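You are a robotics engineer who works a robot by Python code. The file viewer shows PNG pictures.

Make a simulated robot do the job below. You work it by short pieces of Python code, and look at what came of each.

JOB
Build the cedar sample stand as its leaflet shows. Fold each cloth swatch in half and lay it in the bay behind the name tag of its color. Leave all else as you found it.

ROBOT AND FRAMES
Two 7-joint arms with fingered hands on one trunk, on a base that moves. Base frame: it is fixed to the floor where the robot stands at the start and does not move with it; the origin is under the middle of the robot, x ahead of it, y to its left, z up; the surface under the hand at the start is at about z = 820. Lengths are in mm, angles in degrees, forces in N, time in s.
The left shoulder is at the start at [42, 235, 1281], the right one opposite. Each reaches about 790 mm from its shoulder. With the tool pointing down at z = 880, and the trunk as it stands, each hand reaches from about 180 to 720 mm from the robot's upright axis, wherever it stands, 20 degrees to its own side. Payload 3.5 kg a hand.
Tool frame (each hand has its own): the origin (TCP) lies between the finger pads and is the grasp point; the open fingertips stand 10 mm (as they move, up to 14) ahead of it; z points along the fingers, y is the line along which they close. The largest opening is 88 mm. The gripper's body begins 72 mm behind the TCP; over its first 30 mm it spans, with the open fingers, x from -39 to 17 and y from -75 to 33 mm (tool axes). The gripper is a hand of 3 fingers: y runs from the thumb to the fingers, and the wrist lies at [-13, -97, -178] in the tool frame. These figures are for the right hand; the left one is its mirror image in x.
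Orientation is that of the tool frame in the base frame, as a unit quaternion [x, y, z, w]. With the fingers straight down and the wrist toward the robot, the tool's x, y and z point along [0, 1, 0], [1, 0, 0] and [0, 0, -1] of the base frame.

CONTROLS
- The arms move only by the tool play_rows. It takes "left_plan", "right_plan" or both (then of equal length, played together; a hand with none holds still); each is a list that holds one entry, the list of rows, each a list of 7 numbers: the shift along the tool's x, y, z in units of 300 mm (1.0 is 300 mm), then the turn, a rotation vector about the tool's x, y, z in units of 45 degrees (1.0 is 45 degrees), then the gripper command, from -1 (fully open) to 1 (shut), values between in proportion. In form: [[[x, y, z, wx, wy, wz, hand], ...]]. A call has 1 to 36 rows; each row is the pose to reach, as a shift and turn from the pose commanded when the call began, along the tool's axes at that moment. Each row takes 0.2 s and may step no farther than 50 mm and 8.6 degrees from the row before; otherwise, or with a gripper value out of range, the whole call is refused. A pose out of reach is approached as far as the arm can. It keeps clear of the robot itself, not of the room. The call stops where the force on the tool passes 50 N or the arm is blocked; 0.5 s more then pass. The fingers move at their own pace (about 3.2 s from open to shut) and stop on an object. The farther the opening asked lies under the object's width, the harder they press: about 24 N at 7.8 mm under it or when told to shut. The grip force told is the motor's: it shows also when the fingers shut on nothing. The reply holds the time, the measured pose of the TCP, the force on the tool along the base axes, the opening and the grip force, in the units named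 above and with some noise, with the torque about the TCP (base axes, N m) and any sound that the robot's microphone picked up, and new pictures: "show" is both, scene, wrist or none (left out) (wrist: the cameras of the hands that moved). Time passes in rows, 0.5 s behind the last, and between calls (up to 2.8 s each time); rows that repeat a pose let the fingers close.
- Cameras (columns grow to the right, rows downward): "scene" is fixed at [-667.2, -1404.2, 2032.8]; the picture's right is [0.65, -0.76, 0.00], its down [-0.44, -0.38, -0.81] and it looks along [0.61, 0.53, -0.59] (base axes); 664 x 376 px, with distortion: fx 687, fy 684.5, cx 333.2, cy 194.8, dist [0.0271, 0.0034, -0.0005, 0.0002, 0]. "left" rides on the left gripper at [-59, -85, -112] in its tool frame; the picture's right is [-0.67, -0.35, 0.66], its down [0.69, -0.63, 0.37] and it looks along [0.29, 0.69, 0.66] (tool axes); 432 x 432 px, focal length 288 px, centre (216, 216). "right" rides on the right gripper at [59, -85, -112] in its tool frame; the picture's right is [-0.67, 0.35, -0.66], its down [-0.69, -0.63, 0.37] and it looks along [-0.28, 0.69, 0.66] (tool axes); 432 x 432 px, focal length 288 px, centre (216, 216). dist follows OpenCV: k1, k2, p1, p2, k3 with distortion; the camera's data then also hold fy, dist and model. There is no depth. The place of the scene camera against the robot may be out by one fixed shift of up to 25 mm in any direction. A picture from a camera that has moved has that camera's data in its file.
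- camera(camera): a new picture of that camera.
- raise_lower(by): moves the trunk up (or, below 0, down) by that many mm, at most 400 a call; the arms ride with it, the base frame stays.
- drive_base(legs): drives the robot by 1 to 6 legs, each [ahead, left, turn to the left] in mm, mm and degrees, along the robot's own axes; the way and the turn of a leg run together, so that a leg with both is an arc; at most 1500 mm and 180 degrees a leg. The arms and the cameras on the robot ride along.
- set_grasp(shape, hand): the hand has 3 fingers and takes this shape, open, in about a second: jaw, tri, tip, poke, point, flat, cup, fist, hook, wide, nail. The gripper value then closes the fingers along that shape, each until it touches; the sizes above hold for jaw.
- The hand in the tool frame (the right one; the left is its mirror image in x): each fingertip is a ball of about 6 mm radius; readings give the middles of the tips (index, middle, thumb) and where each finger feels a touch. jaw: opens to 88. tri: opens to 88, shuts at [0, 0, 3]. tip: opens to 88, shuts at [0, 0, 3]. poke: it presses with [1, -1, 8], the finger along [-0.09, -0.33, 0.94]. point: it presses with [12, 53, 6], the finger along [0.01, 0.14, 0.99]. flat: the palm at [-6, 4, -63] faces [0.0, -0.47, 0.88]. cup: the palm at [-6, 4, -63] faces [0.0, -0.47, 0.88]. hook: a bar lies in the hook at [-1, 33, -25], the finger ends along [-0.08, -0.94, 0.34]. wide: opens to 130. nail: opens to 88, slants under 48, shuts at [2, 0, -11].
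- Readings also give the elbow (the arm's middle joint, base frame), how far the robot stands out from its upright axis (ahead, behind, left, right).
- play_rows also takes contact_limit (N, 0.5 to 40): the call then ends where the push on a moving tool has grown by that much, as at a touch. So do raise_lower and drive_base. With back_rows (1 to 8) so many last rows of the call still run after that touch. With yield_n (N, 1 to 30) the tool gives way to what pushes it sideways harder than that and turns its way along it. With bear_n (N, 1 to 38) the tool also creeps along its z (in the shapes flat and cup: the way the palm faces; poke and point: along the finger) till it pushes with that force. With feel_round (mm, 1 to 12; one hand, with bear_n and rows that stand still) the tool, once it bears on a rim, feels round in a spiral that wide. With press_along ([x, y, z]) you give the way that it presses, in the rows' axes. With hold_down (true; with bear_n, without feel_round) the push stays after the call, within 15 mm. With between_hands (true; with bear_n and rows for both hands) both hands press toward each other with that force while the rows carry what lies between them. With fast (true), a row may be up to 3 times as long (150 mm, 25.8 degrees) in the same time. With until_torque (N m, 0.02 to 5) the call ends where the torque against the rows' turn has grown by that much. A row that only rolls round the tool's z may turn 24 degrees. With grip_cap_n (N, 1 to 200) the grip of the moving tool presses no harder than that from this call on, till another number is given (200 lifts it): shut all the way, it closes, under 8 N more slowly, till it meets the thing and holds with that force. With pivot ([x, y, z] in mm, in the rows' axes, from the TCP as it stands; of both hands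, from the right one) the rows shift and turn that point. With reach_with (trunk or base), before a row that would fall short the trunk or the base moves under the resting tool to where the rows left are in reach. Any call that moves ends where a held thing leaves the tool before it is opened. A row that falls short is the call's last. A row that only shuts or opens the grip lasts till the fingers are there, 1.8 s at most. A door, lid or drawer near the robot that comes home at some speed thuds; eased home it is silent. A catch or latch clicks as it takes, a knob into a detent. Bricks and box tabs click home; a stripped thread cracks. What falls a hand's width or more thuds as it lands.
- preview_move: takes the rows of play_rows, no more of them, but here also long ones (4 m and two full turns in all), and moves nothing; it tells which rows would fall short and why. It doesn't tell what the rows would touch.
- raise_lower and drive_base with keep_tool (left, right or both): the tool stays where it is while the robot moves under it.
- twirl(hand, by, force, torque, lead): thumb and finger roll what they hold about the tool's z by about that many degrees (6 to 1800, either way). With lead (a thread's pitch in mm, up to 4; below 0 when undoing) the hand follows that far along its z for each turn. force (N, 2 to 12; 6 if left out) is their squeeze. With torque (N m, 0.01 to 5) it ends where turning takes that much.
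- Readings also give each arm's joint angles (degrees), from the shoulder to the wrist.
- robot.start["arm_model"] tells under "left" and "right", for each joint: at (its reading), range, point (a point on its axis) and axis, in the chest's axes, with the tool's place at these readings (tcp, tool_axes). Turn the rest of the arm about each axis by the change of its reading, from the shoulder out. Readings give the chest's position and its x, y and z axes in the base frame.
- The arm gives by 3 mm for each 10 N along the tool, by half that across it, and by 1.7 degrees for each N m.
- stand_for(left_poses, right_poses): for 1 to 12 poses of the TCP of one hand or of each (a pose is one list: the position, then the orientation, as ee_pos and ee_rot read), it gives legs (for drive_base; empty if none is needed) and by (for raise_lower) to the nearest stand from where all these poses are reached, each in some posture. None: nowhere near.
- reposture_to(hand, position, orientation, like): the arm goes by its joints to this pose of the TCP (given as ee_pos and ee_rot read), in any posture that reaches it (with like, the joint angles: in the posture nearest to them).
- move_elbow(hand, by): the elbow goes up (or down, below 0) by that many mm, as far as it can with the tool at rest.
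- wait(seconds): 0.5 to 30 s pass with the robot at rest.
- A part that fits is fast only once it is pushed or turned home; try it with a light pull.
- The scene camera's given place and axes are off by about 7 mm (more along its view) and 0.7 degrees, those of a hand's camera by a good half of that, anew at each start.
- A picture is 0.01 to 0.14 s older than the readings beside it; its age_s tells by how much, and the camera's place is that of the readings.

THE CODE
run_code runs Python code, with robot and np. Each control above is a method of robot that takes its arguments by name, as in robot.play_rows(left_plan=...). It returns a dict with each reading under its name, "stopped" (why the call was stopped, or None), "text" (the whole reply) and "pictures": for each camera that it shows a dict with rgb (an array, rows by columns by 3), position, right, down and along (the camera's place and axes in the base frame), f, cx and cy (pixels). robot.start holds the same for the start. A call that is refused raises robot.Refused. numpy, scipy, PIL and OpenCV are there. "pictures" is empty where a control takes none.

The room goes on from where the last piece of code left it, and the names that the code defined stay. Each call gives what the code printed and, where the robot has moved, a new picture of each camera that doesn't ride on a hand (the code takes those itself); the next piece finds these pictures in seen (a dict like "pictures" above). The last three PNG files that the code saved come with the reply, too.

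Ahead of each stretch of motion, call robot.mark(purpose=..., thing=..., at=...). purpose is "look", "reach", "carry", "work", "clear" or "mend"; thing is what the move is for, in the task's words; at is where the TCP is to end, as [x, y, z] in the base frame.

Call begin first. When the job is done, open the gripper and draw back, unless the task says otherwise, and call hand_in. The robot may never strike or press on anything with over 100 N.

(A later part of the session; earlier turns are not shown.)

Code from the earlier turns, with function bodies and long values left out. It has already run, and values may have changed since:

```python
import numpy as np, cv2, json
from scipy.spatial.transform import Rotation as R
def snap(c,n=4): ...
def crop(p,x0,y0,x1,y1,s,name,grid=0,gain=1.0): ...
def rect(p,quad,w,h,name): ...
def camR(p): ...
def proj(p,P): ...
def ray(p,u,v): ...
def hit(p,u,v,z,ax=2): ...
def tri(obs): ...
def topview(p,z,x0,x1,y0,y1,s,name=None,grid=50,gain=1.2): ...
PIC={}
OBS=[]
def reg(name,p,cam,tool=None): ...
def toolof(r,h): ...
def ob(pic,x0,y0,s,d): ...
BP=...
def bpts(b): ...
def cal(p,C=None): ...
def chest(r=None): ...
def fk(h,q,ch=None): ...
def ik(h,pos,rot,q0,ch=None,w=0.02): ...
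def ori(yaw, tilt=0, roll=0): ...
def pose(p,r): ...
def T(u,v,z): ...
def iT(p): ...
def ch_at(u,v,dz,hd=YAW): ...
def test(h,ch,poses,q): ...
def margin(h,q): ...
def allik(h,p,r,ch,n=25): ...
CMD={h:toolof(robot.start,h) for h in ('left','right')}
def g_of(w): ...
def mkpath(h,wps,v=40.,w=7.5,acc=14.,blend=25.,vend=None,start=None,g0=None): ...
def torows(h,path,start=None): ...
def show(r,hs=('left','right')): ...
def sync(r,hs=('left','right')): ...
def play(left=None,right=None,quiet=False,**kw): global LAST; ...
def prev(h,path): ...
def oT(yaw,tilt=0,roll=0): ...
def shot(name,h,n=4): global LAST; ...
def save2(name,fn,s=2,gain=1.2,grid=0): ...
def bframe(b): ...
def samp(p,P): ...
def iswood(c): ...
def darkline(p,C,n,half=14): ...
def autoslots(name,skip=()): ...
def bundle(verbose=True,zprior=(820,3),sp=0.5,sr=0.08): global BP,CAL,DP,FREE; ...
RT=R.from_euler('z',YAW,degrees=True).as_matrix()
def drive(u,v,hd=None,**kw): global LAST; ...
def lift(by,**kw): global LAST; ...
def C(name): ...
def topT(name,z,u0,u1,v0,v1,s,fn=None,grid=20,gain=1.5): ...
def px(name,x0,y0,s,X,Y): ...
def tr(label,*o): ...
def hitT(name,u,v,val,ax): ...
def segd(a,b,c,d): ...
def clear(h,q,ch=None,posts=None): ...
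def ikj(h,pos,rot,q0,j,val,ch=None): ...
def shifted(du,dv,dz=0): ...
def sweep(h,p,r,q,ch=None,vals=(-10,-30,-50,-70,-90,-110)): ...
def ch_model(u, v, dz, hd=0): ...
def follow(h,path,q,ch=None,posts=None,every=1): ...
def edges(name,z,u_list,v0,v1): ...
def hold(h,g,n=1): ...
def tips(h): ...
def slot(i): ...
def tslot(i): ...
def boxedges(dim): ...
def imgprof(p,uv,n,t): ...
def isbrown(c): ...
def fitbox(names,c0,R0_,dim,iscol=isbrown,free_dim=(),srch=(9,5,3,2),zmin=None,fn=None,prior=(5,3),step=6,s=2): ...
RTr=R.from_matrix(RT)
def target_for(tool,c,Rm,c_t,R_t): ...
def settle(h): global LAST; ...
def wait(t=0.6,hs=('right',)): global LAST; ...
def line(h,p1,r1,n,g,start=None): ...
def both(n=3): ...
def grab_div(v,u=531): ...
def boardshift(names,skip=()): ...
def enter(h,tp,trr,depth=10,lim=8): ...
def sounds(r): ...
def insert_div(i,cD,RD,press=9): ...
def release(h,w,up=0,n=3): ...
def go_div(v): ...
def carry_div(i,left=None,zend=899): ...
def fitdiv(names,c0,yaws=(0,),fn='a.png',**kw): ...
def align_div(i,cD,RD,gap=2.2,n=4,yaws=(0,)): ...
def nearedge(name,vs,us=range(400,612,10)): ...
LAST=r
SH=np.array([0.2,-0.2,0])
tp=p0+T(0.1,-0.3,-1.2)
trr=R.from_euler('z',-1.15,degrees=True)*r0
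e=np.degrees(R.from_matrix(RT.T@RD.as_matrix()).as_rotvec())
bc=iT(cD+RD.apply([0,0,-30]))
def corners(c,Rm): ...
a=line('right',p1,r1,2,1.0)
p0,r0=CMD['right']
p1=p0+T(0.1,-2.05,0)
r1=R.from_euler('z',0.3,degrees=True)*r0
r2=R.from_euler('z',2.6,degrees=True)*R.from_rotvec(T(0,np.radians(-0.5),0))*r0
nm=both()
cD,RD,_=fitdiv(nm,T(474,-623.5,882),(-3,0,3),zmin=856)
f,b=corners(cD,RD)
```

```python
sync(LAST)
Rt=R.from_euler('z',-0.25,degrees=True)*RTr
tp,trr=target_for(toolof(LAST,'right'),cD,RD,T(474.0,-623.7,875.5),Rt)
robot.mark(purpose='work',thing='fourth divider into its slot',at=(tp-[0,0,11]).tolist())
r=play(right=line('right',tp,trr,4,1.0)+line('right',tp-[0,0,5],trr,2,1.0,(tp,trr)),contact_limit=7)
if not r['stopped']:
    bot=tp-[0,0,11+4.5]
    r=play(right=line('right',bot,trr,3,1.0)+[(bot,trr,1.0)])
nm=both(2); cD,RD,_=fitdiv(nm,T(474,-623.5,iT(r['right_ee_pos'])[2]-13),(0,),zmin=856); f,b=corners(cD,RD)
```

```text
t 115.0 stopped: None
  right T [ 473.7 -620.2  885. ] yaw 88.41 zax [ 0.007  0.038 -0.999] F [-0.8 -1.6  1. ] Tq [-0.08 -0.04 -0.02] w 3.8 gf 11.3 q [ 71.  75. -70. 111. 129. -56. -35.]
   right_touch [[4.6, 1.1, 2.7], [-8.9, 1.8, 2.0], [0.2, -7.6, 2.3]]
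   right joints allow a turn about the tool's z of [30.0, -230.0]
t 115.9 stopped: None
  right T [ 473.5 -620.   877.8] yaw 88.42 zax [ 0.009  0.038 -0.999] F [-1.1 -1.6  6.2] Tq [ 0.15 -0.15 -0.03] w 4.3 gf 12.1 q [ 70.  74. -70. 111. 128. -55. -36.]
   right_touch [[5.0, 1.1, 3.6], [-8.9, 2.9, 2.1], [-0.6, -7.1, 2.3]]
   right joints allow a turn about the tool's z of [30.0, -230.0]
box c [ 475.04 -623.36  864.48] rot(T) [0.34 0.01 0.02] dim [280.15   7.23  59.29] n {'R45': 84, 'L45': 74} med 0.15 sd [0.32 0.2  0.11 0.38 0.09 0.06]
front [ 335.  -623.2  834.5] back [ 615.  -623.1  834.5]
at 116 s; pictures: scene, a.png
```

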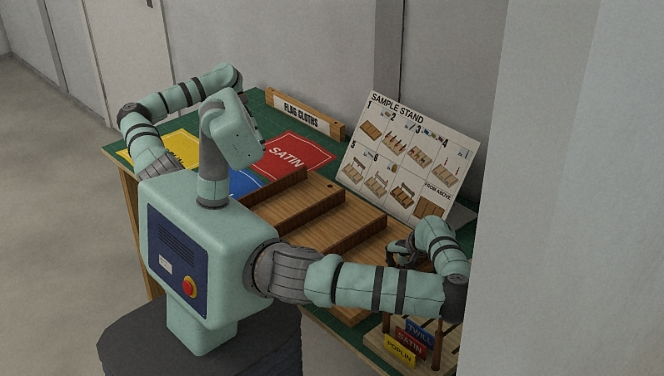

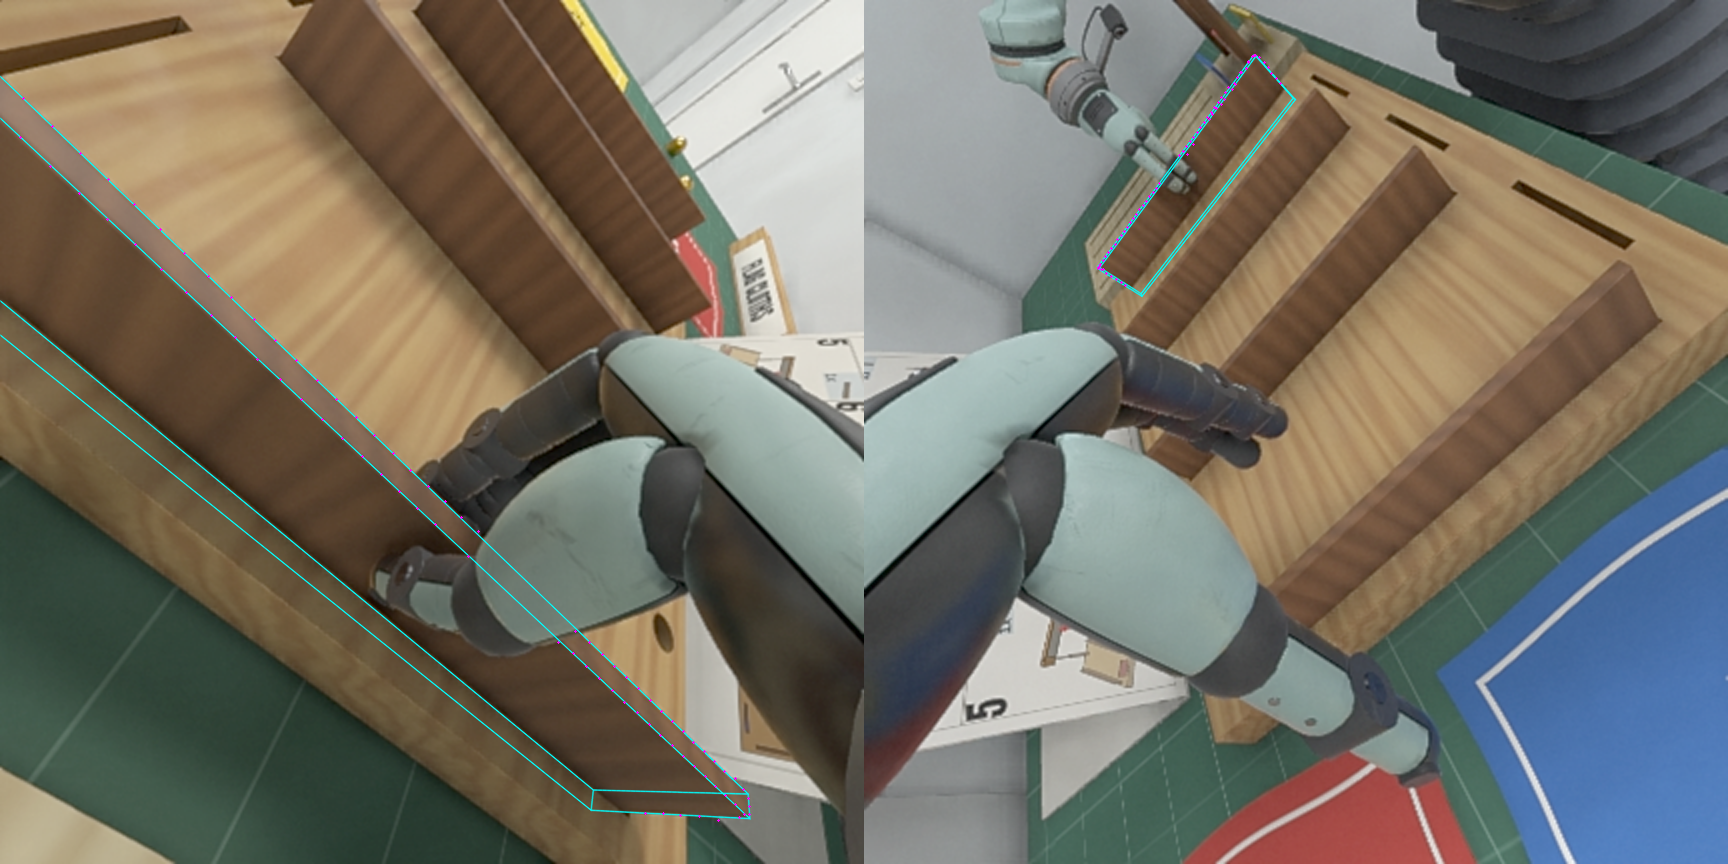

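```python
def istag(c):
    c=np.asarray(c); s=(c.max()-c.min())/max(c.max(),1)
    return (c[0]>2.0*c[1] and c[0]>60) or (c[2]>1.5*c[0] and c[2]>50) or (c[0]>90 and c[1]>0.8*c[0] and c[2]<0.5*c[1])
isred=lambda c: c[0]>1.9*c[1] and c[0]>45
isblue=lambda c: c[2]>1.35*c[0] and c[2]>1.2*c[1] and c[2]>45
isyel=lambda c: c[0]>70 and c[1]>0.78*c[0] and c[2]<0.52*c[1]
tr('yel top right',px('L2',130,0,7,581,298),px('S0',350,240,7,464,810))
tr('yel low left',px('L2',130,0,7,722,417),px('S0',350,240,7,236,742))
tr('blue low left',px('L2',130,0,7,605,556),px('S0',350,240,7,384,637))
print([hitT('S0',350+X/7-.5,240+Y/7-.5,883,2) for X,Y in [(243,655),(464,810),(320,603),(538,748),(396,548)]])
q=np.array(LAST['right_joint angles'])
for (u,v,dz) in [(-190,-300,-130),(-110,-300,0)]:
    ch=ch_model(u,v,dz); print(u,v,dz)
    st_=(T(474+u-32,-620+v+447,950+dz+130),oT(90))
    q1,_=ik('right',*st_,q,ch)
    pp=mkpath('right',[(T(255,-650,960),oT(30)),(T(255,-797,940),oT(0)),(T(300,-797,930),),(T(300,-797,872),)],start=st_)
    q1=follow('right',pp,q1,ch,every=4)
    pp=mkpath('right',[(T(300,-797,925),),(T(255,-797,930),),(T(255,-600,930),),(T(312,-371,915),),(T(312,-203,880),)],start=(T(300,-797,872),oT(0)))
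    q1=follow('right',pp,q1,ch,every=3)
```

```text
yel top right [ 297.3 -844.   885.2] [[-0.3, 0.1], [-0.4, 0.3]]
yel low left [ 295.5 -752.5  844.9] [[0.3, -0.1], [0.3, -0.2]]
blue low left [ 364.9 -754.4  845.3] [[0.4, -0.1], [0.4, -0.3]]
[array([ 297. , -751.5,  883. ]), array([ 300.1, -842.9,  883. ]), array([ 331.6, -752.9,  883. ]), array([ 336. , -841.9,  883. ]), array([ 367.8, -753.1,  883. ])]
-190 -300 -130
    [ 252. -480.  950.] [ 78.  79. -69. 113. 136. -63. -29.] 0.0 elbow [  61. -782. 1164.] clear 180
    [ 253. -559.  955.] [ 75.  95. -71. 119. 126. -50. -15.] 0.0 elbow [ -11. -814. 1194.] clear 170
    [ 255. -647.  959.] [ 72. 108. -73. 121. 111. -41.   9.] 0.0 elbow [ -71. -822. 1221.] clear 187
    [ 257. -783.  941.] [ 66. 114. -78. 111. 103. -33.  23.] 0.0 elbow [-102. -821. 1233.] clear 206
    [ 300. -797.  872.] [ 63. 101. -81.  99.  92. -28.  29.] 0.0 elbow [ -47. -825. 1190.] clear 145
    [ 300. -797.  886.] [ 64. 102. -80.  99.  95. -29.  28.] 0.0 elbow [ -52. -825. 1195.] clear 147
    [ 256. -777.  930.] [ 65. 113. -79. 113.  94. -33.  34.] 0.0 elbow [ -99. -822. 1231.] clear 201
    [ 255. -661.  930.] [ 69. 106. -74. 129.  73. -51.  74.] 0.0 elbow [ -63. -823. 1213.] clear 196
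    [ 269. -545.  926.] [ 76.  86. -73. 133.  72. -76. 100.] 0.0 elbow [  31. -799. 1172.] clear 232
    [ 297. -432.  919.] [ 84.  61. -77. 124.  76. -93. 116.] 0.0 elbow [ 129. -719. 1142.] clear 206
    [ 312. -318.  904.] [  90.   39.  -80.  109.   78. -100.  125.] 0.0 elbow [ 182. -613. 1124.] clear 208
    [ 312. -216.  883.] [  92.   19.  -81.   91.   77. -101.  127.] 0.0 elbow [ 190. -512. 1105.] clear 265
    [ 312. -203.  880.] [  92.   17.  -81.   88.   77. -101.  126.] 0.0 elbow [ 189. -498. 1103.] clear 276
-110 -300 0
    [ 329. -480. 1075.] [ 74.  72. -72. 104. 137. -65. -33.] 0.0 elbow [ 124. -767. 1291.] clear 253
    [ 295. -559. 1022.] [ 63.  88. -77. 117. 116. -40. -18.] 0.0 elbow [  46. -813. 1303.] clear 198
    [ 258. -647.  964.] [ 48.  99. -79. 123.  71. -21.  25.] 0.0 elbow [ -15. -830. 1312.] clear 187
    [ 257. -783.  941.] [ 34. 104. -74. 110.  50. -14.  58.] 0.0 elbow [ -42. -833. 1320.] clear 206
    [ 300. -797.  872.] [ 33.  88. -73.  93.  51. -15.  54.] 0.0 elbow [  -3. -830. 1249.] clear 145
    [ 300. -797.  886.] [ 35.  90. -74.  95.  54. -15.  53.] 0.0 elbow [  -5. -831. 1260.] clear 147
    [ 256. -777.  930.] [ 27. 102. -68. 111.  41. -19.  71.] 0.0 elbow [ -41. -835. 1309.] clear 201
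    [ 255. -661.  930.] [ 28.  92. -62. 127.  37. -47.  91.] 0.0 elbow [ -18. -834. 1268.] clear 196
    [ 269. -545.  926.] [ 36.  72. -64. 131.  44. -78. 102.] 0.0 elbow [  45. -803. 1186.] clear 230
    [ 297. -432.  919.] [ 44.  48. -66. 122.  49. -98. 111.] 0.0 elbow [ 117. -719. 1120.] clear 206
    [ 312. -318.  904.] [  49.   26.  -69.  106.   50. -106.  116.] 0.0 elbow [ 157. -612. 1086.] clear 214
    [ 312. -216.  883.] [  54.    7.  -72.   86.   46. -104.  118.] 0.0 elbow [ 162. -511. 1080.] clear 276
    [ 312. -203.  880.] [  55.    5.  -73.   83.   46. -103.  118.] 0.0 elbow [ 162. -497. 1081.] clear 287
at 116 s; pictures: none, as the robot has not moved
```

```python
robot.mark(purpose='clear',thing='fourth divider',at=T(474,-620,955).tolist())
release('right',18,2,n=2)
r=play(right=mkpath('right',[(T(474,-621,925),),(T(474,-615,955),oT(75))],blend=12,acc=12))
robot.mark(purpose='reach',thing='yellow name tag',at=T(296,-797,930).tolist())
r=drive(-175,-300)
pp=mkpath('right',[(T(250,-640,955),oT(20)),(T(250,-770,945),oT(0)),(T(292,-797.7,930),)],blend=20)
q1=follow('right',pp,np.array(LAST['right_joint angles']),every=2); prev('right',pp)
```

```text
open 9.7 [-1.0, -2.3, 0.0]
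t 118.5 stopped: None
  right T [ 473.6 -614.1  955.7] yaw 74.54 zax [-0.001 -0.006 -1.   ] F [-1.5 -0.6 -0.6] Tq [-0.04 -0.03 -0.22] w 17.3 gf 0.0 q [ 82.  80. -72. 119. 123. -55. -10.]
   right joints allow a turn about the tool's z of [160.0, -70.0]
t 120.9 stopped: None
  left T [256.2  98.6 995.2] yaw -89.76 zax [ 0.002 -0.002 -1.   ] F [0.3 0.5 0.2] Tq [-0.01 -0.01 -0.1 ] w 87.5 gf 0.0 q [  37.   90.  -18.   91.  162. -108.  -42.]
  right T [ 268.4 -470.9  955.3] yaw 74.77 zax [-0.    -0.004 -1.   ] F [-0.6  0.4 -1.5] Tq [-0.12  0.06  0.08] w 17.3 gf 0.1 q [ 82.  80. -72. 119. 123. -55. -10.]
robot T [-177.2 -302.1    0. ] -6.0 chest [-152.8 -304.2 1130.4] [0.9812, -0.1029, -0.1631]
    [ 268. -479.  955.] [ 82.  82. -73. 119. 122. -54.  -9.] 0.0 elbow [  67. -791. 1177.] clear 189
    [ 263. -517.  955.] [ 80.  90. -74. 124. 115. -48.   1.] 0.0 elbow [  30. -809. 1191.] clear 188
    [ 258. -563.  955.] [ 78.  99. -75. 128. 106. -44.  14.] 0.0 elbow [ -12. -821. 1206.] clear 187
    [ 253. -608.  955.] [ 76. 106. -76. 130.  96. -42.  29.] 0.0 elbow [ -48. -826. 1219.] clear 194
    [ 250. -664.  953.] [ 74. 113. -78. 129.  91. -40.  39.] 0.0 elbow [ -80. -825. 1231.] clear 199
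    [ 250. -743.  947.] [ 72. 117. -81. 122.  92. -35.  37.] 0.0 elbow [-102. -823. 1239.] clear 205
    [ 281. -790.  934.] [ 71. 112. -83. 110.  98. -34.  30.] 0.0 elbow [ -78. -827. 1226.] clear 182
    [ 292. -798.  930.] [ 71. 110. -83. 106. 100. -34.  27.] 0.0 elbow [ -68. -828. 1221.] clear 169
right 14 every row is in reach
right fingertips at the last pose, as now bent (base frame): [[224.0, -820.0, 926.0], [223.0, -835.0, 927.0], [193.0, -821.0, 928.0]]
at 121 s; pictures: scene
```

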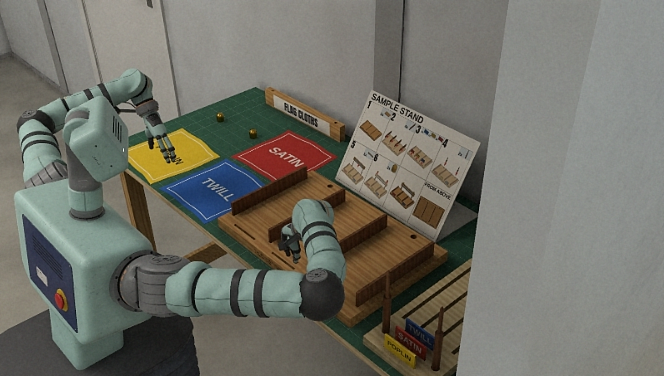

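```python
r=play(right=pp)
nm=both(); save2(nm[0],'a.png',gain=1.4); save2(nm[1],'b.png')
TD=[90,4.7,56]
def fittag(names,c0,col,yaw=0,dim=None,**kw):
    d=dim if dim is not None else TD
    return fitbox(names,c0,R.from_euler('z',yaw,degrees=True)*RTr,[d[1],d[0],d[2]],iscol=col,step=3,**kw)
for col,u in ((isyel,296.3),(isred,331.3),(isblue,366.3)):
    o=fittag([nm[0],'S0','L2'],T(u,-797.7,856.5),col,srch=(5,3,2),zmin=846,free_dim=(0,1),fn='c.png' if col is isyel else None)
```

```text
t 124.8 stopped: None
  right T [ 292.  -797.6  929.4] yaw -0.05 zax [ 0.003  0.    -1.   ] F [-1.4 -1.7  1. ] Tq [0.19 0.06 0.01] w 17.3 gf 0.1 q [ 67. 111. -78. 107.  99. -34.  28.]
   right joints allow a turn about the tool's z of [0.0, 0.0]
box c [ 296.03 -797.91  856.7 ] rot(T) [-0.97  0.1  -0.54] dim [ 4.99 88.26 56.  ] n {'R46': 66, 'S0': 94, 'L2': 35} med 0.19 sd [0.27 0.17 0.33 0.44 0.68 0.22 0.11 0.26]
box c [ 331.98 -798.53  856.9 ] rot(T) [-0.05 -1.71  0.16] dim [ 5.02 88.49 56.  ] n {'R46': 84, 'S0': 83, 'L2': 0} med 0.18 sd [0.37 0.16 0.46 0.32 1.13 0.27 0.14 0.28]
box c [ 365.17 -795.21  857.29] rot(T) [0.2  1.12 0.69] dim [ 4.9  82.93 56.  ] n {'R46': 49, 'S0': 66, 'L2': 53} med 0.21 sd [0.37 0.23 0.28 0.44 1.03 0.31 0.25 0.41]
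at 125 s; pictures: scene, a.png, b.png
```

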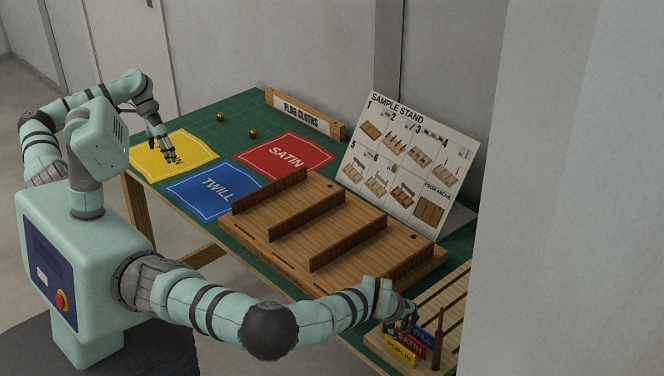

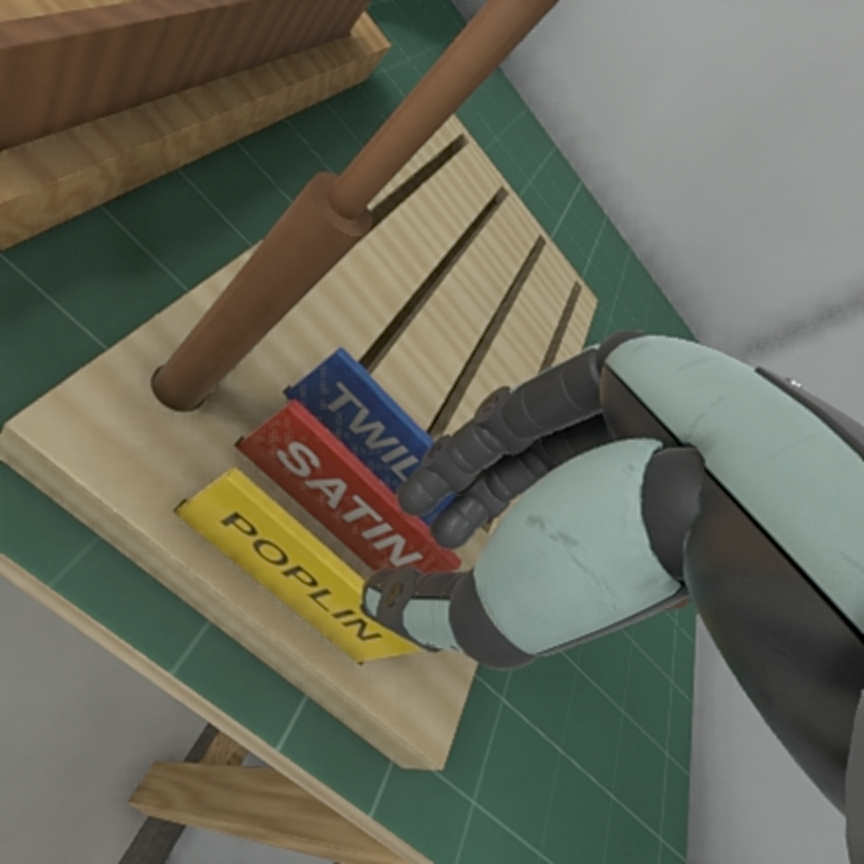

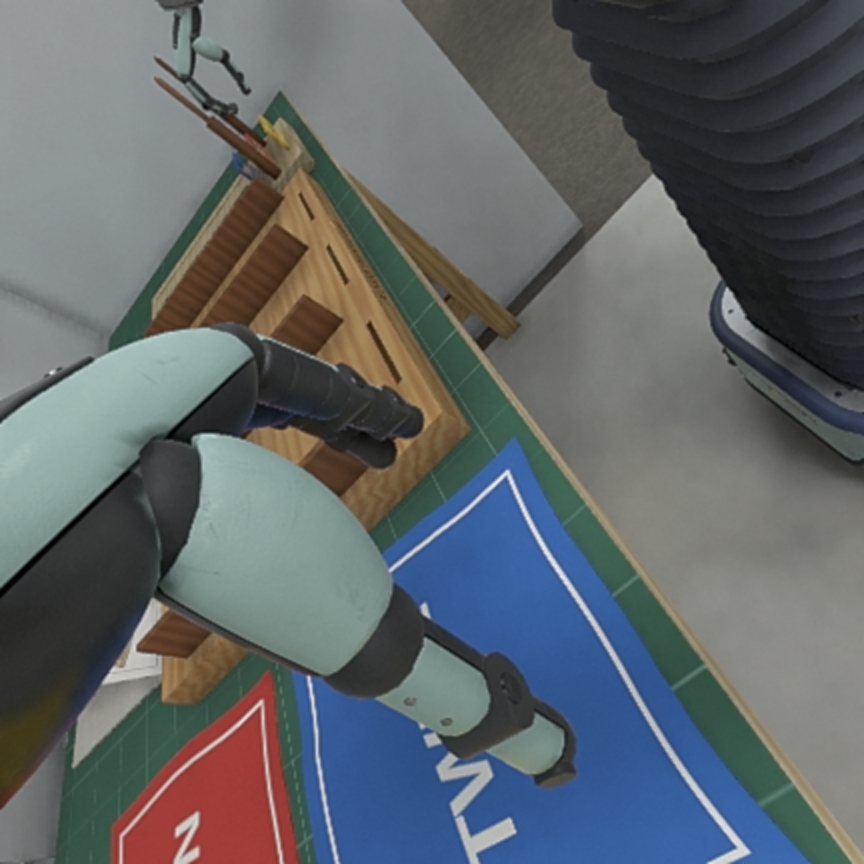

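```python
def grab_tag(u,pre=()):
    robot.mark(purpose='reach',thing='name tag',at=T(u-0.7,-798,873).tolist()); sync(LAST)
    pth=mkpath('right',list(pre)+[(T(u-0.7,-798,912),oT(0)),(T(u-0.7,-798,873),oT(0))],v=36 if pre else 20,acc=9,blend=12)
    r=play(right=pth+[(pth[-1][0],pth[-1][1],1.0)]*3); tips('right'); return r
def carry_tag(i,col):
    s=tslot(i); sync(LAST); p0=iT(CMD['right'][0]); end=T(s[0]-0.5,s[1],901)
    robot.mark(purpose='carry',thing='name tag',at=end.tolist())
    pth=mkpath('right',[(T(p0[0],p0[1],925),),(T(258,-790,938),),(T(258,-670,938),),(T(s[0]-10,s[1]-40,930),),(T(s[0]-.5,s[1],920),),(end,oT(0))],blend=18,acc=9)
    r=play(right=pth+[pth[-1]]); tips('right')
    nm=both()
    return nm,fittag(nm,toolof(r,'right')[0]-[0,0,16.5],col,srch=(9,6,3,2),free_dim=(1,2),fn='a.png',prior=(3,4))
grab_tag(296.0)
nm,(cD,RD,dd)=carry_tag(2,isyel); print(tslot(2))
```

```text
t 127.7 stopped: None
  right T [ 295.4 -798.1  873.1] yaw -0.05 zax [ 0.  0. -1.] F [ 2.1 -1.2  0.5] Tq [-0.12  0.34  0.19] w 0.0 gf 11.6 q [ 62. 105. -81. 104.  88. -26.  34.]
   left_mean force [1.32, 1.1, 1.48]
   right_mean force [1.85, -0.95, 0.73]
   right_touch [[5.8, 1.9, 3.8], [-8.7, 1.8, 4.4], [0.2, -4.2, 1.7]]
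   right joints allow a turn about the tool's z of [0.0, 0.0]
right tips [[5.8, 4.7, 3.5], [-9.1, 5.1, 2.9], [0.1, -6.9, 2.2]] [('right_touch', [[5.8, 1.9, 3.8], [-8.7, 1.8, 4.4], [0.2, -4.2, 1.7]])]
t 132.2 stopped: None
  right T [ 310.9 -371.2  901.4] yaw -0.05 zax [ 0.  0. -1.] F [-2.7 -0.6  0.3] Tq [ 0.01 -0.14  0.14] w 0.0 gf 11.8 q [ 89.  48. -82. 119.  77. -98. 126.]
   right_touch [[2.8, 2.3, 3.6], [-8.9, -1.5, 1.6], [-0.1, -3.9, 1.7]]
   right joints allow a turn about the tool's z of [40.0, -170.0]
right tips [[1.9, 5.6, 4.3], [-9.9, 3.0, 2.1], [0.3, -8.3, 1.9]] [('right_touch', [[2.8, 2.3, 3.6], [-8.9, -1.5, 1.6], [-0.1, -3.9, 1.7]])]
box c [ 307.82 -365.96  889.23] rot(T) [ -3.87  -1.31 -12.99] dim [ 4.7  75.41 55.03] n {'R47': 81, 'L47': 95} med 0.2 sd [0.2  0.22 0.32 0.28 0.51 0.22 0.36 0.67]
[ 312.3 -371.4  850.7]
at 132 s; pictures: scene, a.png
```

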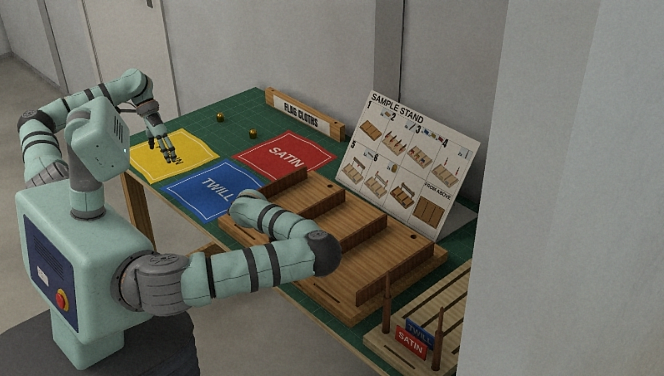

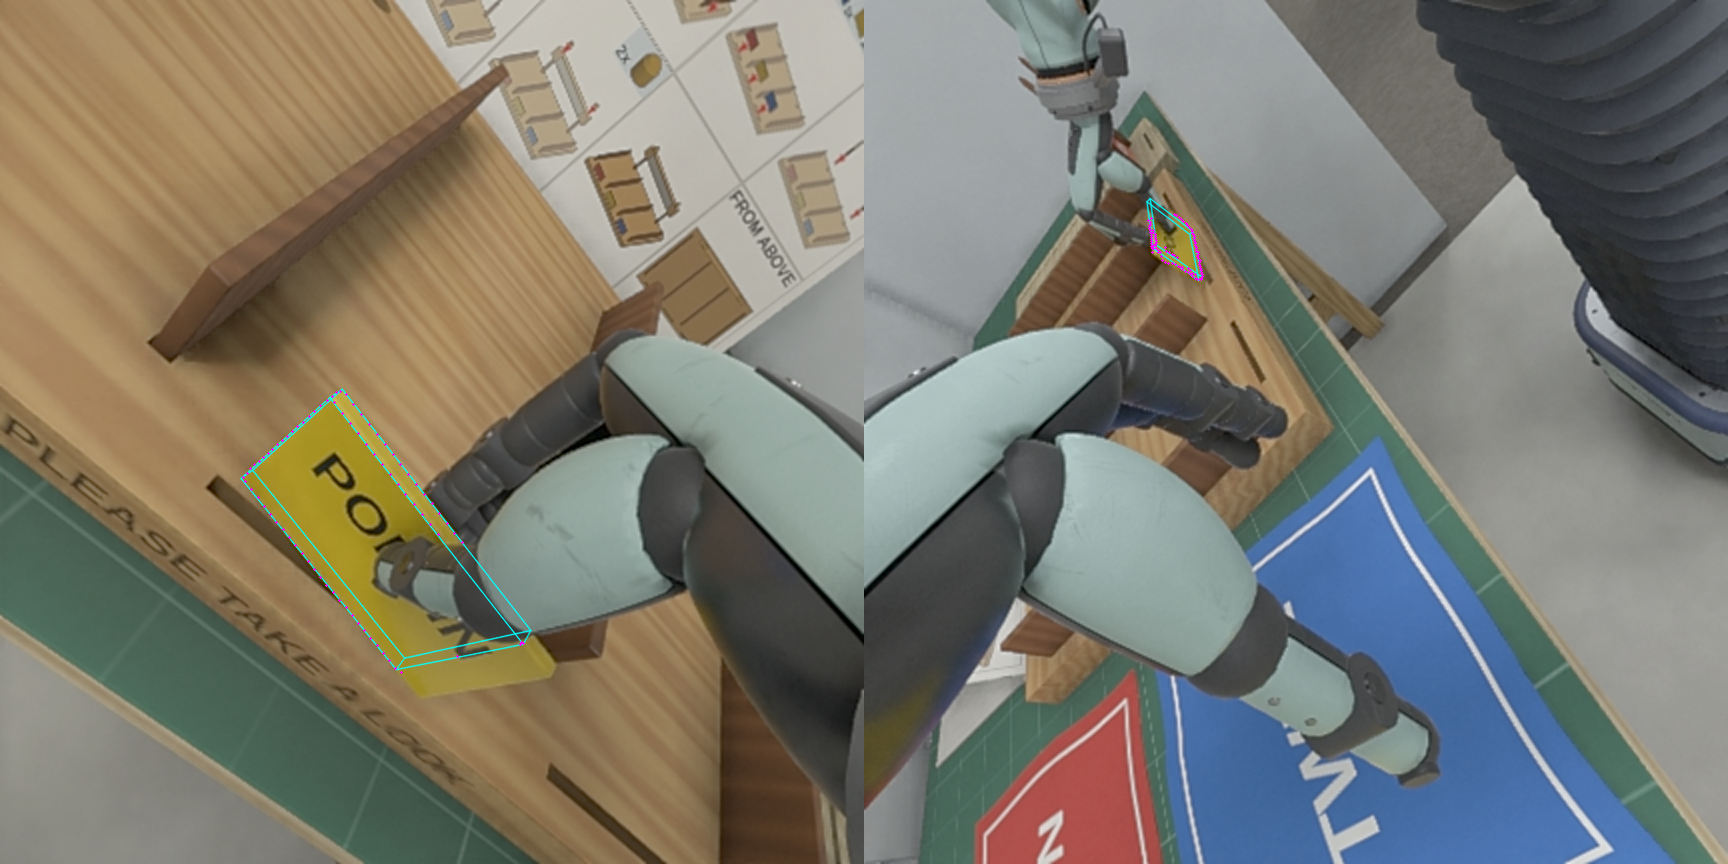

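```python
import io,contextlib
isyel=lambda c: c[0]>70 and c[1]>0.8*c[0] and c[2]<0.58*c[1]
def fittag2(names,c0,col,yaws=(0,),fn='a.png',**kw):
    best=None
    for y in yaws:
        buf=io.StringIO()
        with contextlib.redirect_stdout(buf): o=fittag(names,c0,col,y,srch=(10,6,4,2),prior=(4,8),**kw)
        t=buf.getvalue(); n=sum(eval(t[t.index('{'):t.index('}')+1]).values()); med=float(t.split('med')[1].split()[0])
        if best is None or n/(med+.2)>best[0]: best=(n/(med+.2),o)
    return fitbox(names,best[1][0],best[1][1],best[1][2],iscol=col,step=3,srch=(3,2),fn=fn,prior=(4,8),**kw)
TD=[89.5,5.0,56]
cD,RD,dd=fittag2(nm,T(309,-371,885),isyel,(-20,-15,-10))
_=fittag2(nm,T(309,-371,885),isyel,(-20,-15,-10),free_dim=(1,2),fn=None)
crop(PIC[nm[0]],90,180,300,360,5,'b.png',10,1.3)
```

```text
box c [ 309.17 -373.4   885.72] rot(T) [ -3.77  -0.9  -13.  ] dim [ 5.  89.5 56. ] n {'R47': 96, 'L47': 100} med 0.23 sd [0.12 0.11 0.18 0.18 0.13 0.16]
box c [ 307.2  -372.01  888.83] rot(T) [ -3.18  -0.1  -12.59] dim [ 5.   87.84 53.56] n {'R47': 94, 'L47': 101} med 0.18 sd [0.23 0.25 0.37 0.38 0.33 0.24 0.44 0.44]
at 132 s; pictures: a.png, b.png
```

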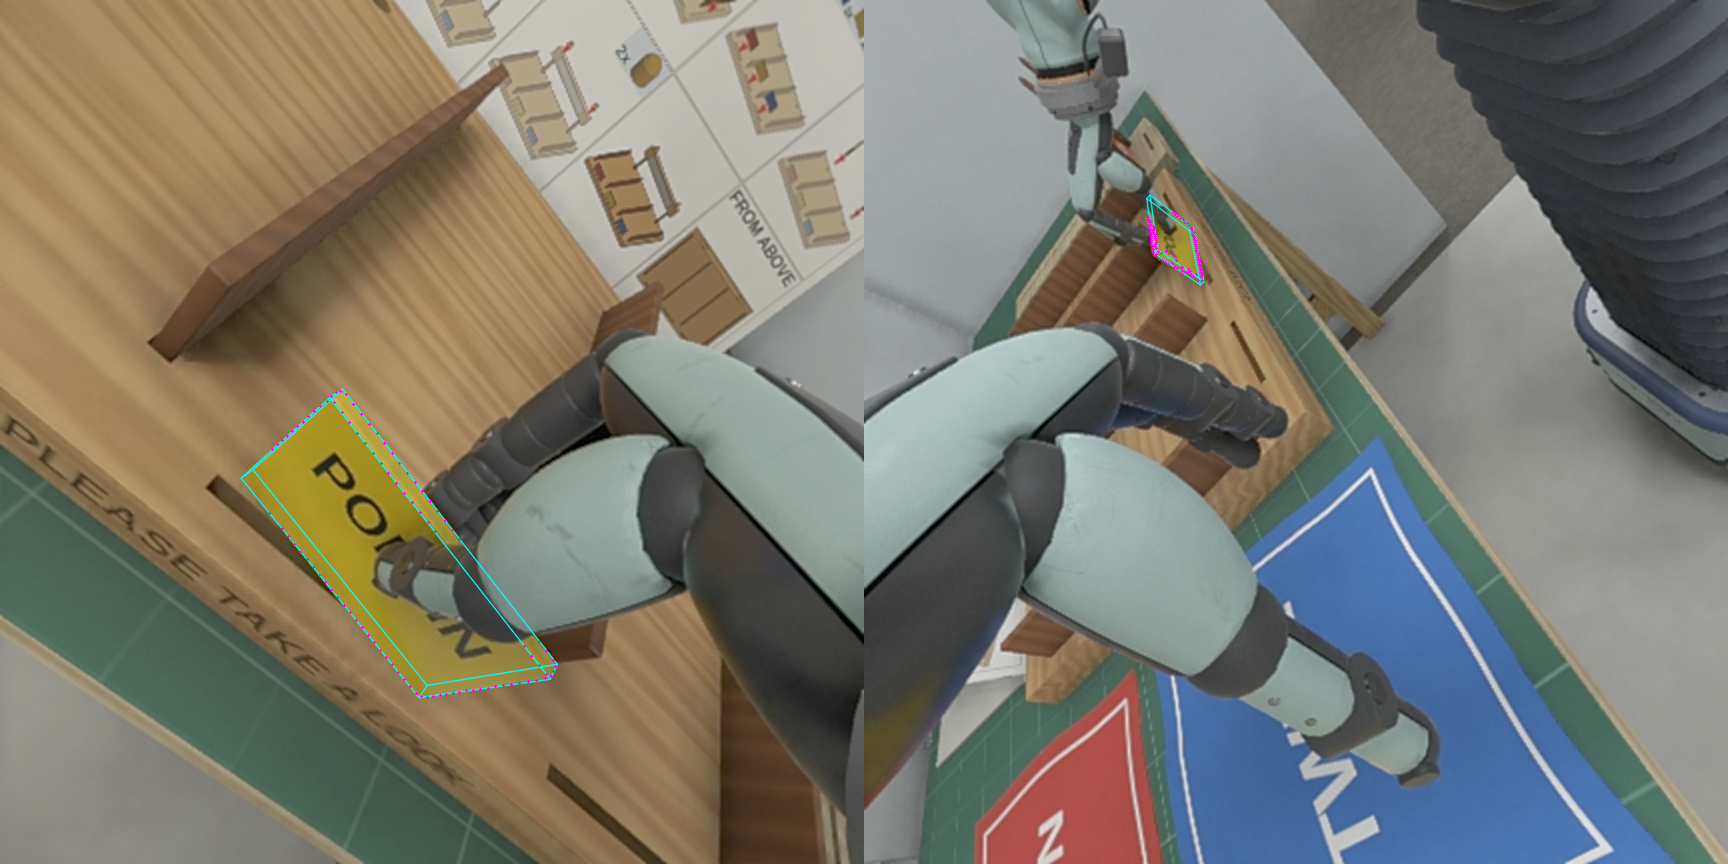

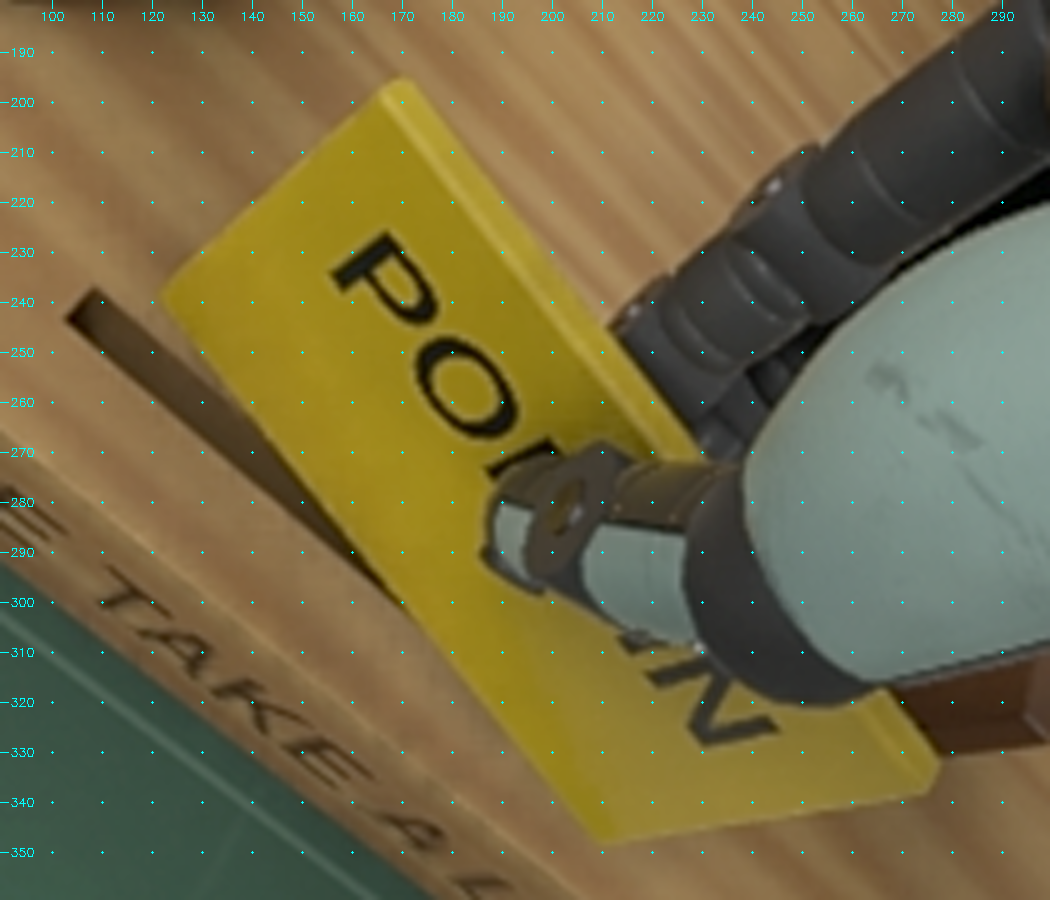

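```python
TD=[90,5.0,55]
wait(0.6); tips('right'); nm=both()
cD,RD,dd=fittag2(nm,T(309,-371,885),isyel,(-20,-13,-6,0))
_=fittag2(nm[:1],T(309,-371,885),isyel,(-20,-13,-6,0),fn=None)
autoslots(nm[0],skip=('s1','s2','s3','s4','hL','hR')); autoslots(nm[1],skip=('s1','s2','s3','s4','hL','hR'))
print([(o[0],o[1],iT(hit(C(o[0]),o[2],o[3],BP['zt']))) for o in OBS if o[0] in nm])
print({k:iT(v) for k,v in bpts(BP).items() if k[0]=='t'})
print(hitT(nm[0],90+80/5-.5,180+303/5-.5,850.7,2))
```

```text
t 132.8 stopped: None
  right T [ 310.9 -371.1  901.4] yaw -0.05 zax [ 0.  0. -1.] F [-2.4 -0.7  0.3] Tq [ 0.01 -0.11  0.15] w 0.0 gf 12.1 q [ 89.  48. -82. 119.  77. -98. 126.]
   left_mean force [0.22, 1.5, 0.61]
   right_mean force [-2.62, -0.28, 0.31]
   right_touch [[7.2, 0.8, 4.2], [-9.4, 0.8, 3.0], [0.4, -4.0, 3.5]]
right tips [[6.3, 4.2, 3.6], [-10.3, 5.1, 3.0], [0.3, -8.3, 1.9]] [('right_touch', [[7.2, 0.8, 4.2], [-9.4, 0.8, 3.0], [0.4, -4.0, 3.5]])]
box c [ 309.46 -371.3   884.92] rot(T) [ 0.92  1.37 -0.22] dim [ 5. 90. 55.] n {'R48': 110, 'L48': 119} med 0.2 sd [0.1  0.08 0.16 0.14 0.1  0.09]
box c [ 309.27 -371.22  885.17] rot(T) [ 1.07  1.28 -0.11] dim [ 5. 90. 55.] n {'R48': 107} med 0.15 sd [0.14 0.09 0.24 0.16 0.11 0.13]
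R48 {'t3': (3, 6.2, -0.12)}
L48 {'t1': (6, 5.7, 0.74)}
[('R48', 't3l', array([ 312.2, -493.5,  850.7])), ('L48', 't1l', array([ 312.9, -157.2,  850.7])), ('L48', 't1r', array([ 312.9, -249.2,  850.7]))]
{'t1l': array([ 312.2, -157.7,  850.7]), 't1r': array([ 312.2, -249.1,  850.7]), 't2l': array([ 312.2, -325.7,  850.7]), 't2r': array([ 312.3, -417.1,  850.7]), 't3l': array([ 312.3, -493.8,  850.7]), 't3r': array([ 312.3, -585.2,  850.7])}
[ 312.2 -325.7  850.7]
at 133 s; pictures: scene, a.png
```

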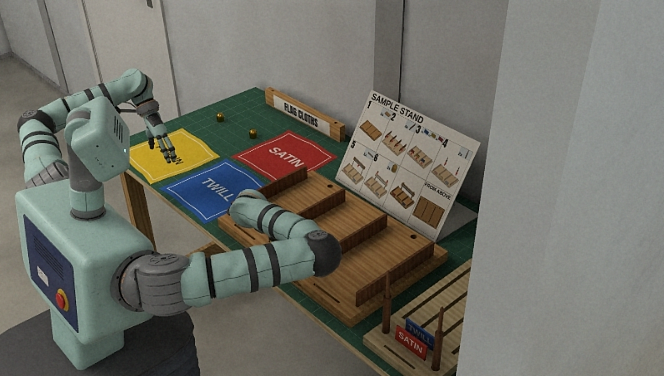

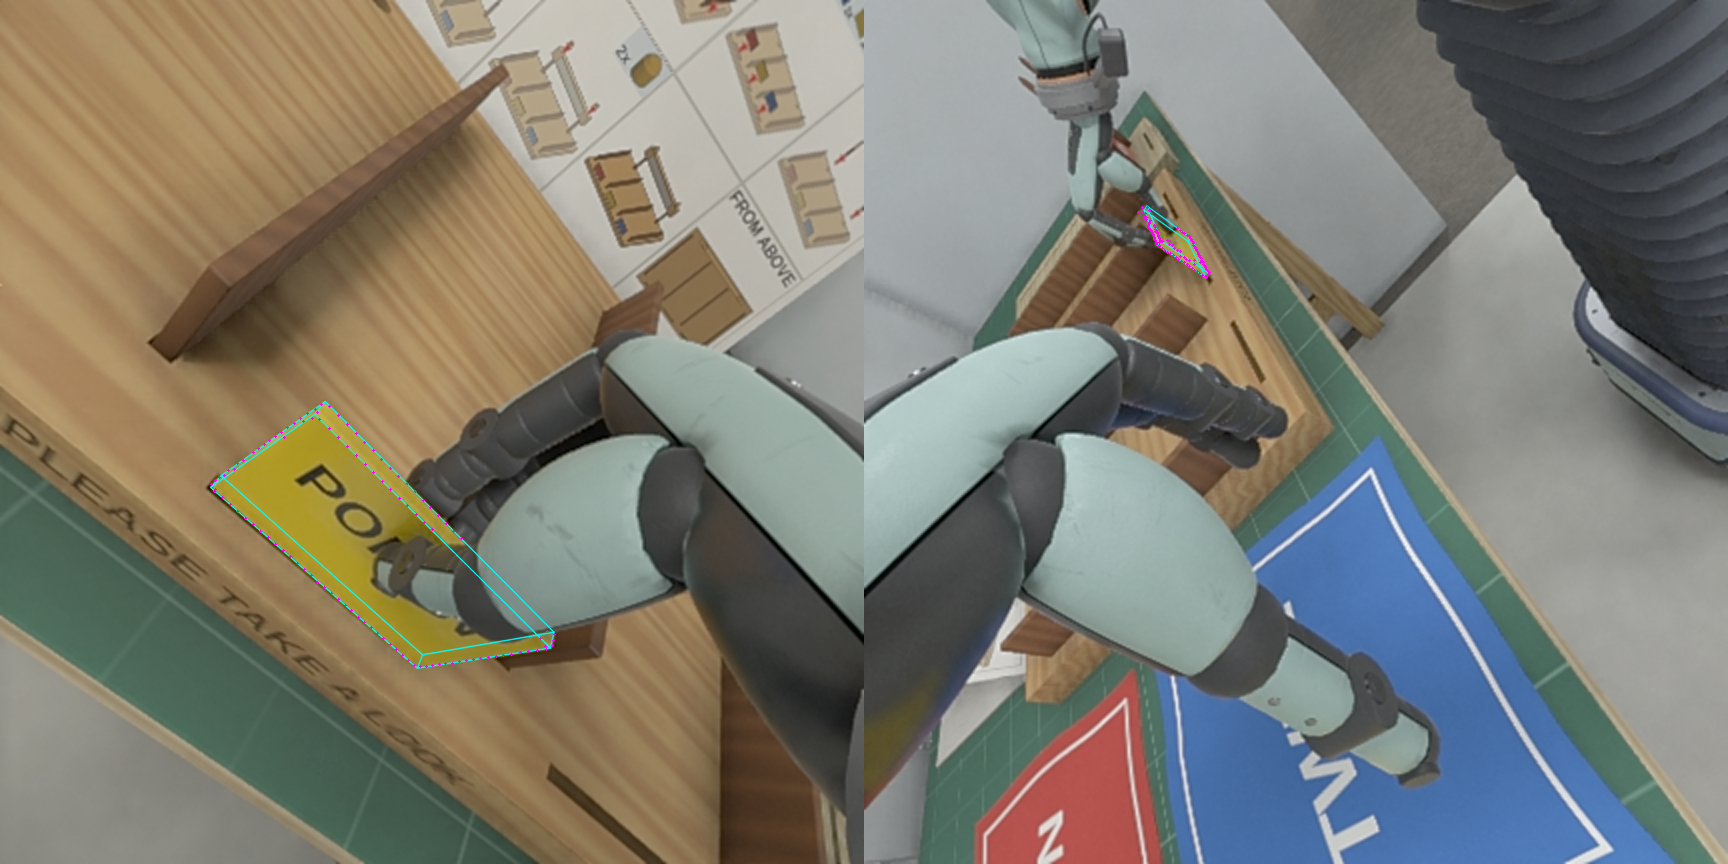

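```python
def insert_tag(i,cD,RD,col,depth=15):
    s=tslot(i); sync(LAST); h=TD[2]/2
    tp,trr=target_for(toolof(LAST,'right'),cD,RD,T(s[0],s[1],BP['zt']+h),RTr)   # bottom level with the board
    robot.mark(purpose='work',thing='name tag into its slot',at=(tp-[0,0,depth]).tolist())
    gap=CMD['right'][0][2]-tp[2]
    rows=line('right',tp+[0,0,max(1.5,gap*.5)],trr,1 if np.degrees((trr*CMD['right'][1].inv()).magnitude())<5 else 2,1.0)+[(tp+[0,0,d],trr,1.0) for d in (0.5,-3,-6.5,-10)]
    r=play(right=rows,contact_limit=6)
    if not r['stopped'] and r['right_ee_pos'][2]<tp[2]-7:
        bot=tp-[0,0,depth+4]
        r=play(right=line('right',bot,trr,3,1.0)+[(bot,trr,1.0)]); print(sounds(r))
    tips('right'); nm=both(2)
    return fittag2(nm[:1],toolof(r,'right')[0]-[0,0,16],col,(-8,0,8),zmin=853)
cD,RD,dd=fittag2(nm[:1],T(309,-371,885),isyel,(0,),fn=None)
cD,RD,dd=insert_tag(2,cD,RD,isyel)
```

```text
box c [ 309.26 -371.22  885.18] rot(T) [ 1.07  1.28 -0.1 ] dim [ 5. 90. 55.] n {'R48': 107} med 0.14 sd [0.14 0.09 0.24 0.16 0.11 0.13]
t 134.3 stopped: stopped in row 5 (right hand): the force on the tool changed by as much as was asked; the commanded pose now lies on the row's line, as far along as the tool got
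  right T [ 313.6 -371.3  894.2] yaw 0.03 zax [ 0.016 -0.018 -1.   ] F [-1.   0.4  3. ] Tq [-0.12  0.05  0.1 ] w 0.0 gf 12.1 q [ 89.  48. -82. 119.  75. -99. 126.]
   right_touch [[3.0, 1.2, 3.0], [-9.2, 1.0, 2.9], [-0.1, -3.6, 2.7]]
   right joints allow a turn about the tool's z of [70.0, -170.0]
   stopped in row 5 (right hand) the force on the tool changed by as much as was asked; the commanded pose now lies on the row's line, as far along as the tool got
right tips [[2.4, 5.2, 4.5], [-10.3, 5.1, 3.0], [-0.2, -7.5, 1.3]] [('right_touch', [[3.0, 1.2, 3.0], [-9.2, 1.0, 2.9], [-0.1, -3.6, 2.7]])]
box c [ 312.31 -373.71  878.21] rot(T) [-1.8   2.03 -3.46] dim [ 5. 90. 55.] n {'R49': 73} med 0.12 sd [0.36 0.19 0.3  0.42 0.39 0.36]
at 134 s; pictures: scene, a.png
```

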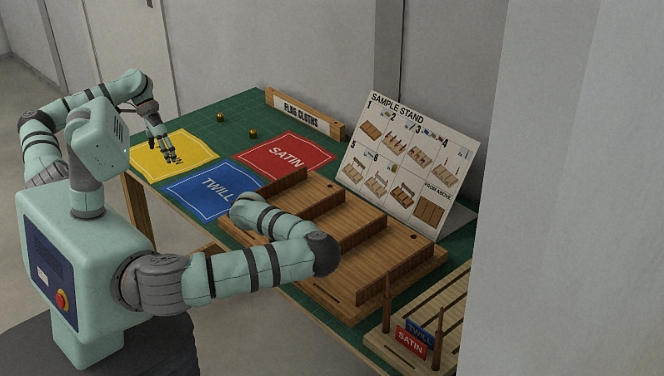

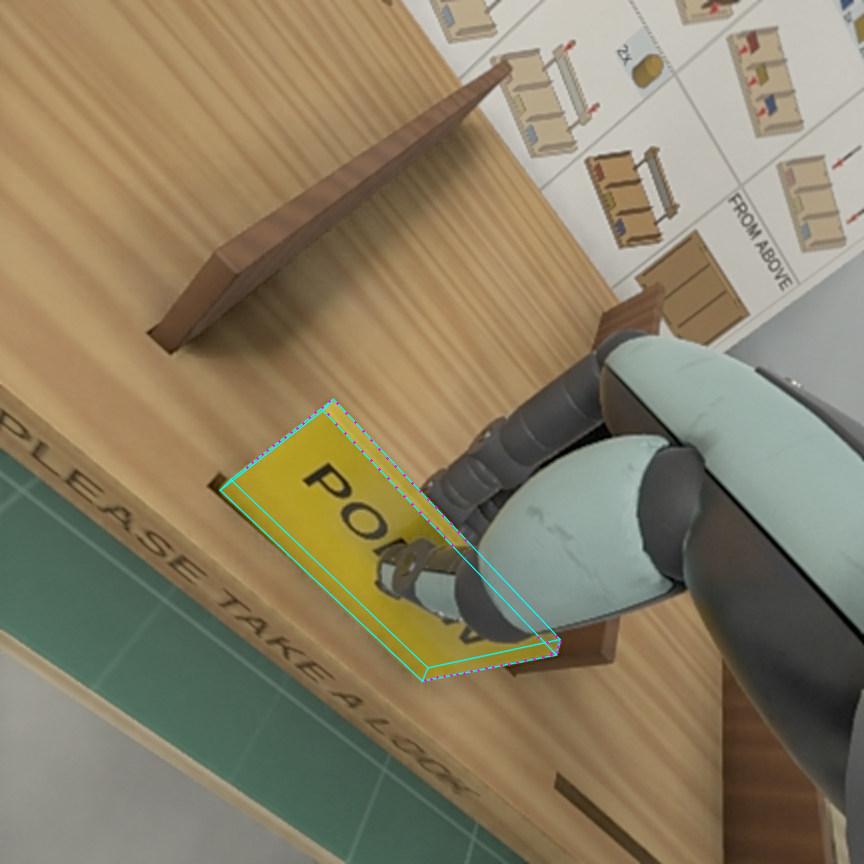

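```python
robot.mark(purpose='mend',thing='yellow name tag, askew on the rim',at=(CMD['right'][0]+[0,0,4]).tolist())
p0,r0=CMD['right']
r=play(right=line('right',p0+[0,0,4.5],r0,3,1.0),grip_cap_n=5); tips('right')
for k in range(3):
    wait(0.6,()); tips('right'); nm=both(2)
    cD,RD,dd=fittag2(nm[:1],T(312,-372,882),isyel,(-14,-7,0,7))
```

```text
t 135.3 stopped: None
  right T [ 313.1 -371.1  898. ] yaw -0.05 zax [ 0.014 -0.018 -1.   ] F [-0.6 -0.1 -0.7] Tq [ 0.   -0.03  0.05] w 0.0 gf 4.5 q [ 89.  48. -82. 119.  76. -99. 127.]
   right_touch [[5.0, 0.6, 3.1], [-9.2, 2.5, 3.9], [-1.1, -4.3, 3.0]]
   right joints allow a turn about the tool's z of [70.0, -170.0]
right tips [[5.5, 5.4, 3.5], [-9.1, 6.7, 4.6], [-0.9, -7.8, 1.5]] [('right_touch', [[5.0, 0.6, 3.1], [-9.2, 2.5, 3.9], [-1.1, -4.3, 3.0]])]
t 135.9 stopped: None
   left_mean force [0.09, 0.61, -0.71]
   right_mean force [-0.58, 0.02, -0.78]
   right_touch [[4.4, 0.7, 2.6], [-9.4, 0.9, 2.6], [0.1, -4.1, 3.8]]
right tips [[5.5, 5.4, 3.5], [-9.0, 6.1, 3.6], [-0.3, -8.7, 2.2]] [('right_touch', [[4.4, 0.7, 2.6], [-9.4, 0.9, 2.6], [0.1, -4.1, 3.8]])]
box c [ 311.84 -372.52  881.48] rot(T) [0.25 0.8  2.21] dim [ 5. 90. 55.] n {'R50': 98} med 0.13 sd [0.2  0.15 0.33 0.22 0.13 0.18]
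t 136.5 stopped: None
   left_mean force [0.1, 0.6, -0.72]
   right_mean force [-0.58, 0.03, -0.76]
   right_touch [[4.8, 1.0, 2.1], [-8.8, 1.0, 3.3], [-0.3, -3.6, 2.9]]
right tips [[5.5, 5.4, 3.5], [-9.0, 6.1, 3.6], [-0.3, -8.7, 2.2]] [('right_touch', [[4.8, 1.0, 2.1], [-8.8, 1.0, 3.3], [-0.3, -3.6, 2.9]])]
box c [ 311.96 -372.62  881.28] rot(T) [0.13 0.86 2.11] dim [ 5. 90. 55.] n {'R51': 97} med 0.14 sd [0.19 0.15 0.31 0.2  0.13 0.17]
t 137.1 stopped: None
   left_mean force [0.09, 0.59, -0.72]
   right_mean force [-0.57, 0.01, -0.77]
   right_touch [[4.6, 1.4, 2.7], [-8.9, 1.0, 3.0], [-0.5, -3.6, 3.0]]
right tips [[5.5, 5.4, 3.5], [-9.0, 6.1, 3.6], [-0.3, -8.7, 2.2]] [('right_touch', [[4.6, 1.4, 2.7], [-8.9, 1.0, 3.0], [-0.5, -3.6, 3.0]])]
box c [ 311.9  -372.61  881.29] rot(T) [0.18 0.85 2.16] dim [ 5. 90. 55.] n {'R52': 100} med 0.15 sd [0.2  0.15 0.33 0.2  0.13 0.18]
at 137 s; pictures: scene, a.png
```

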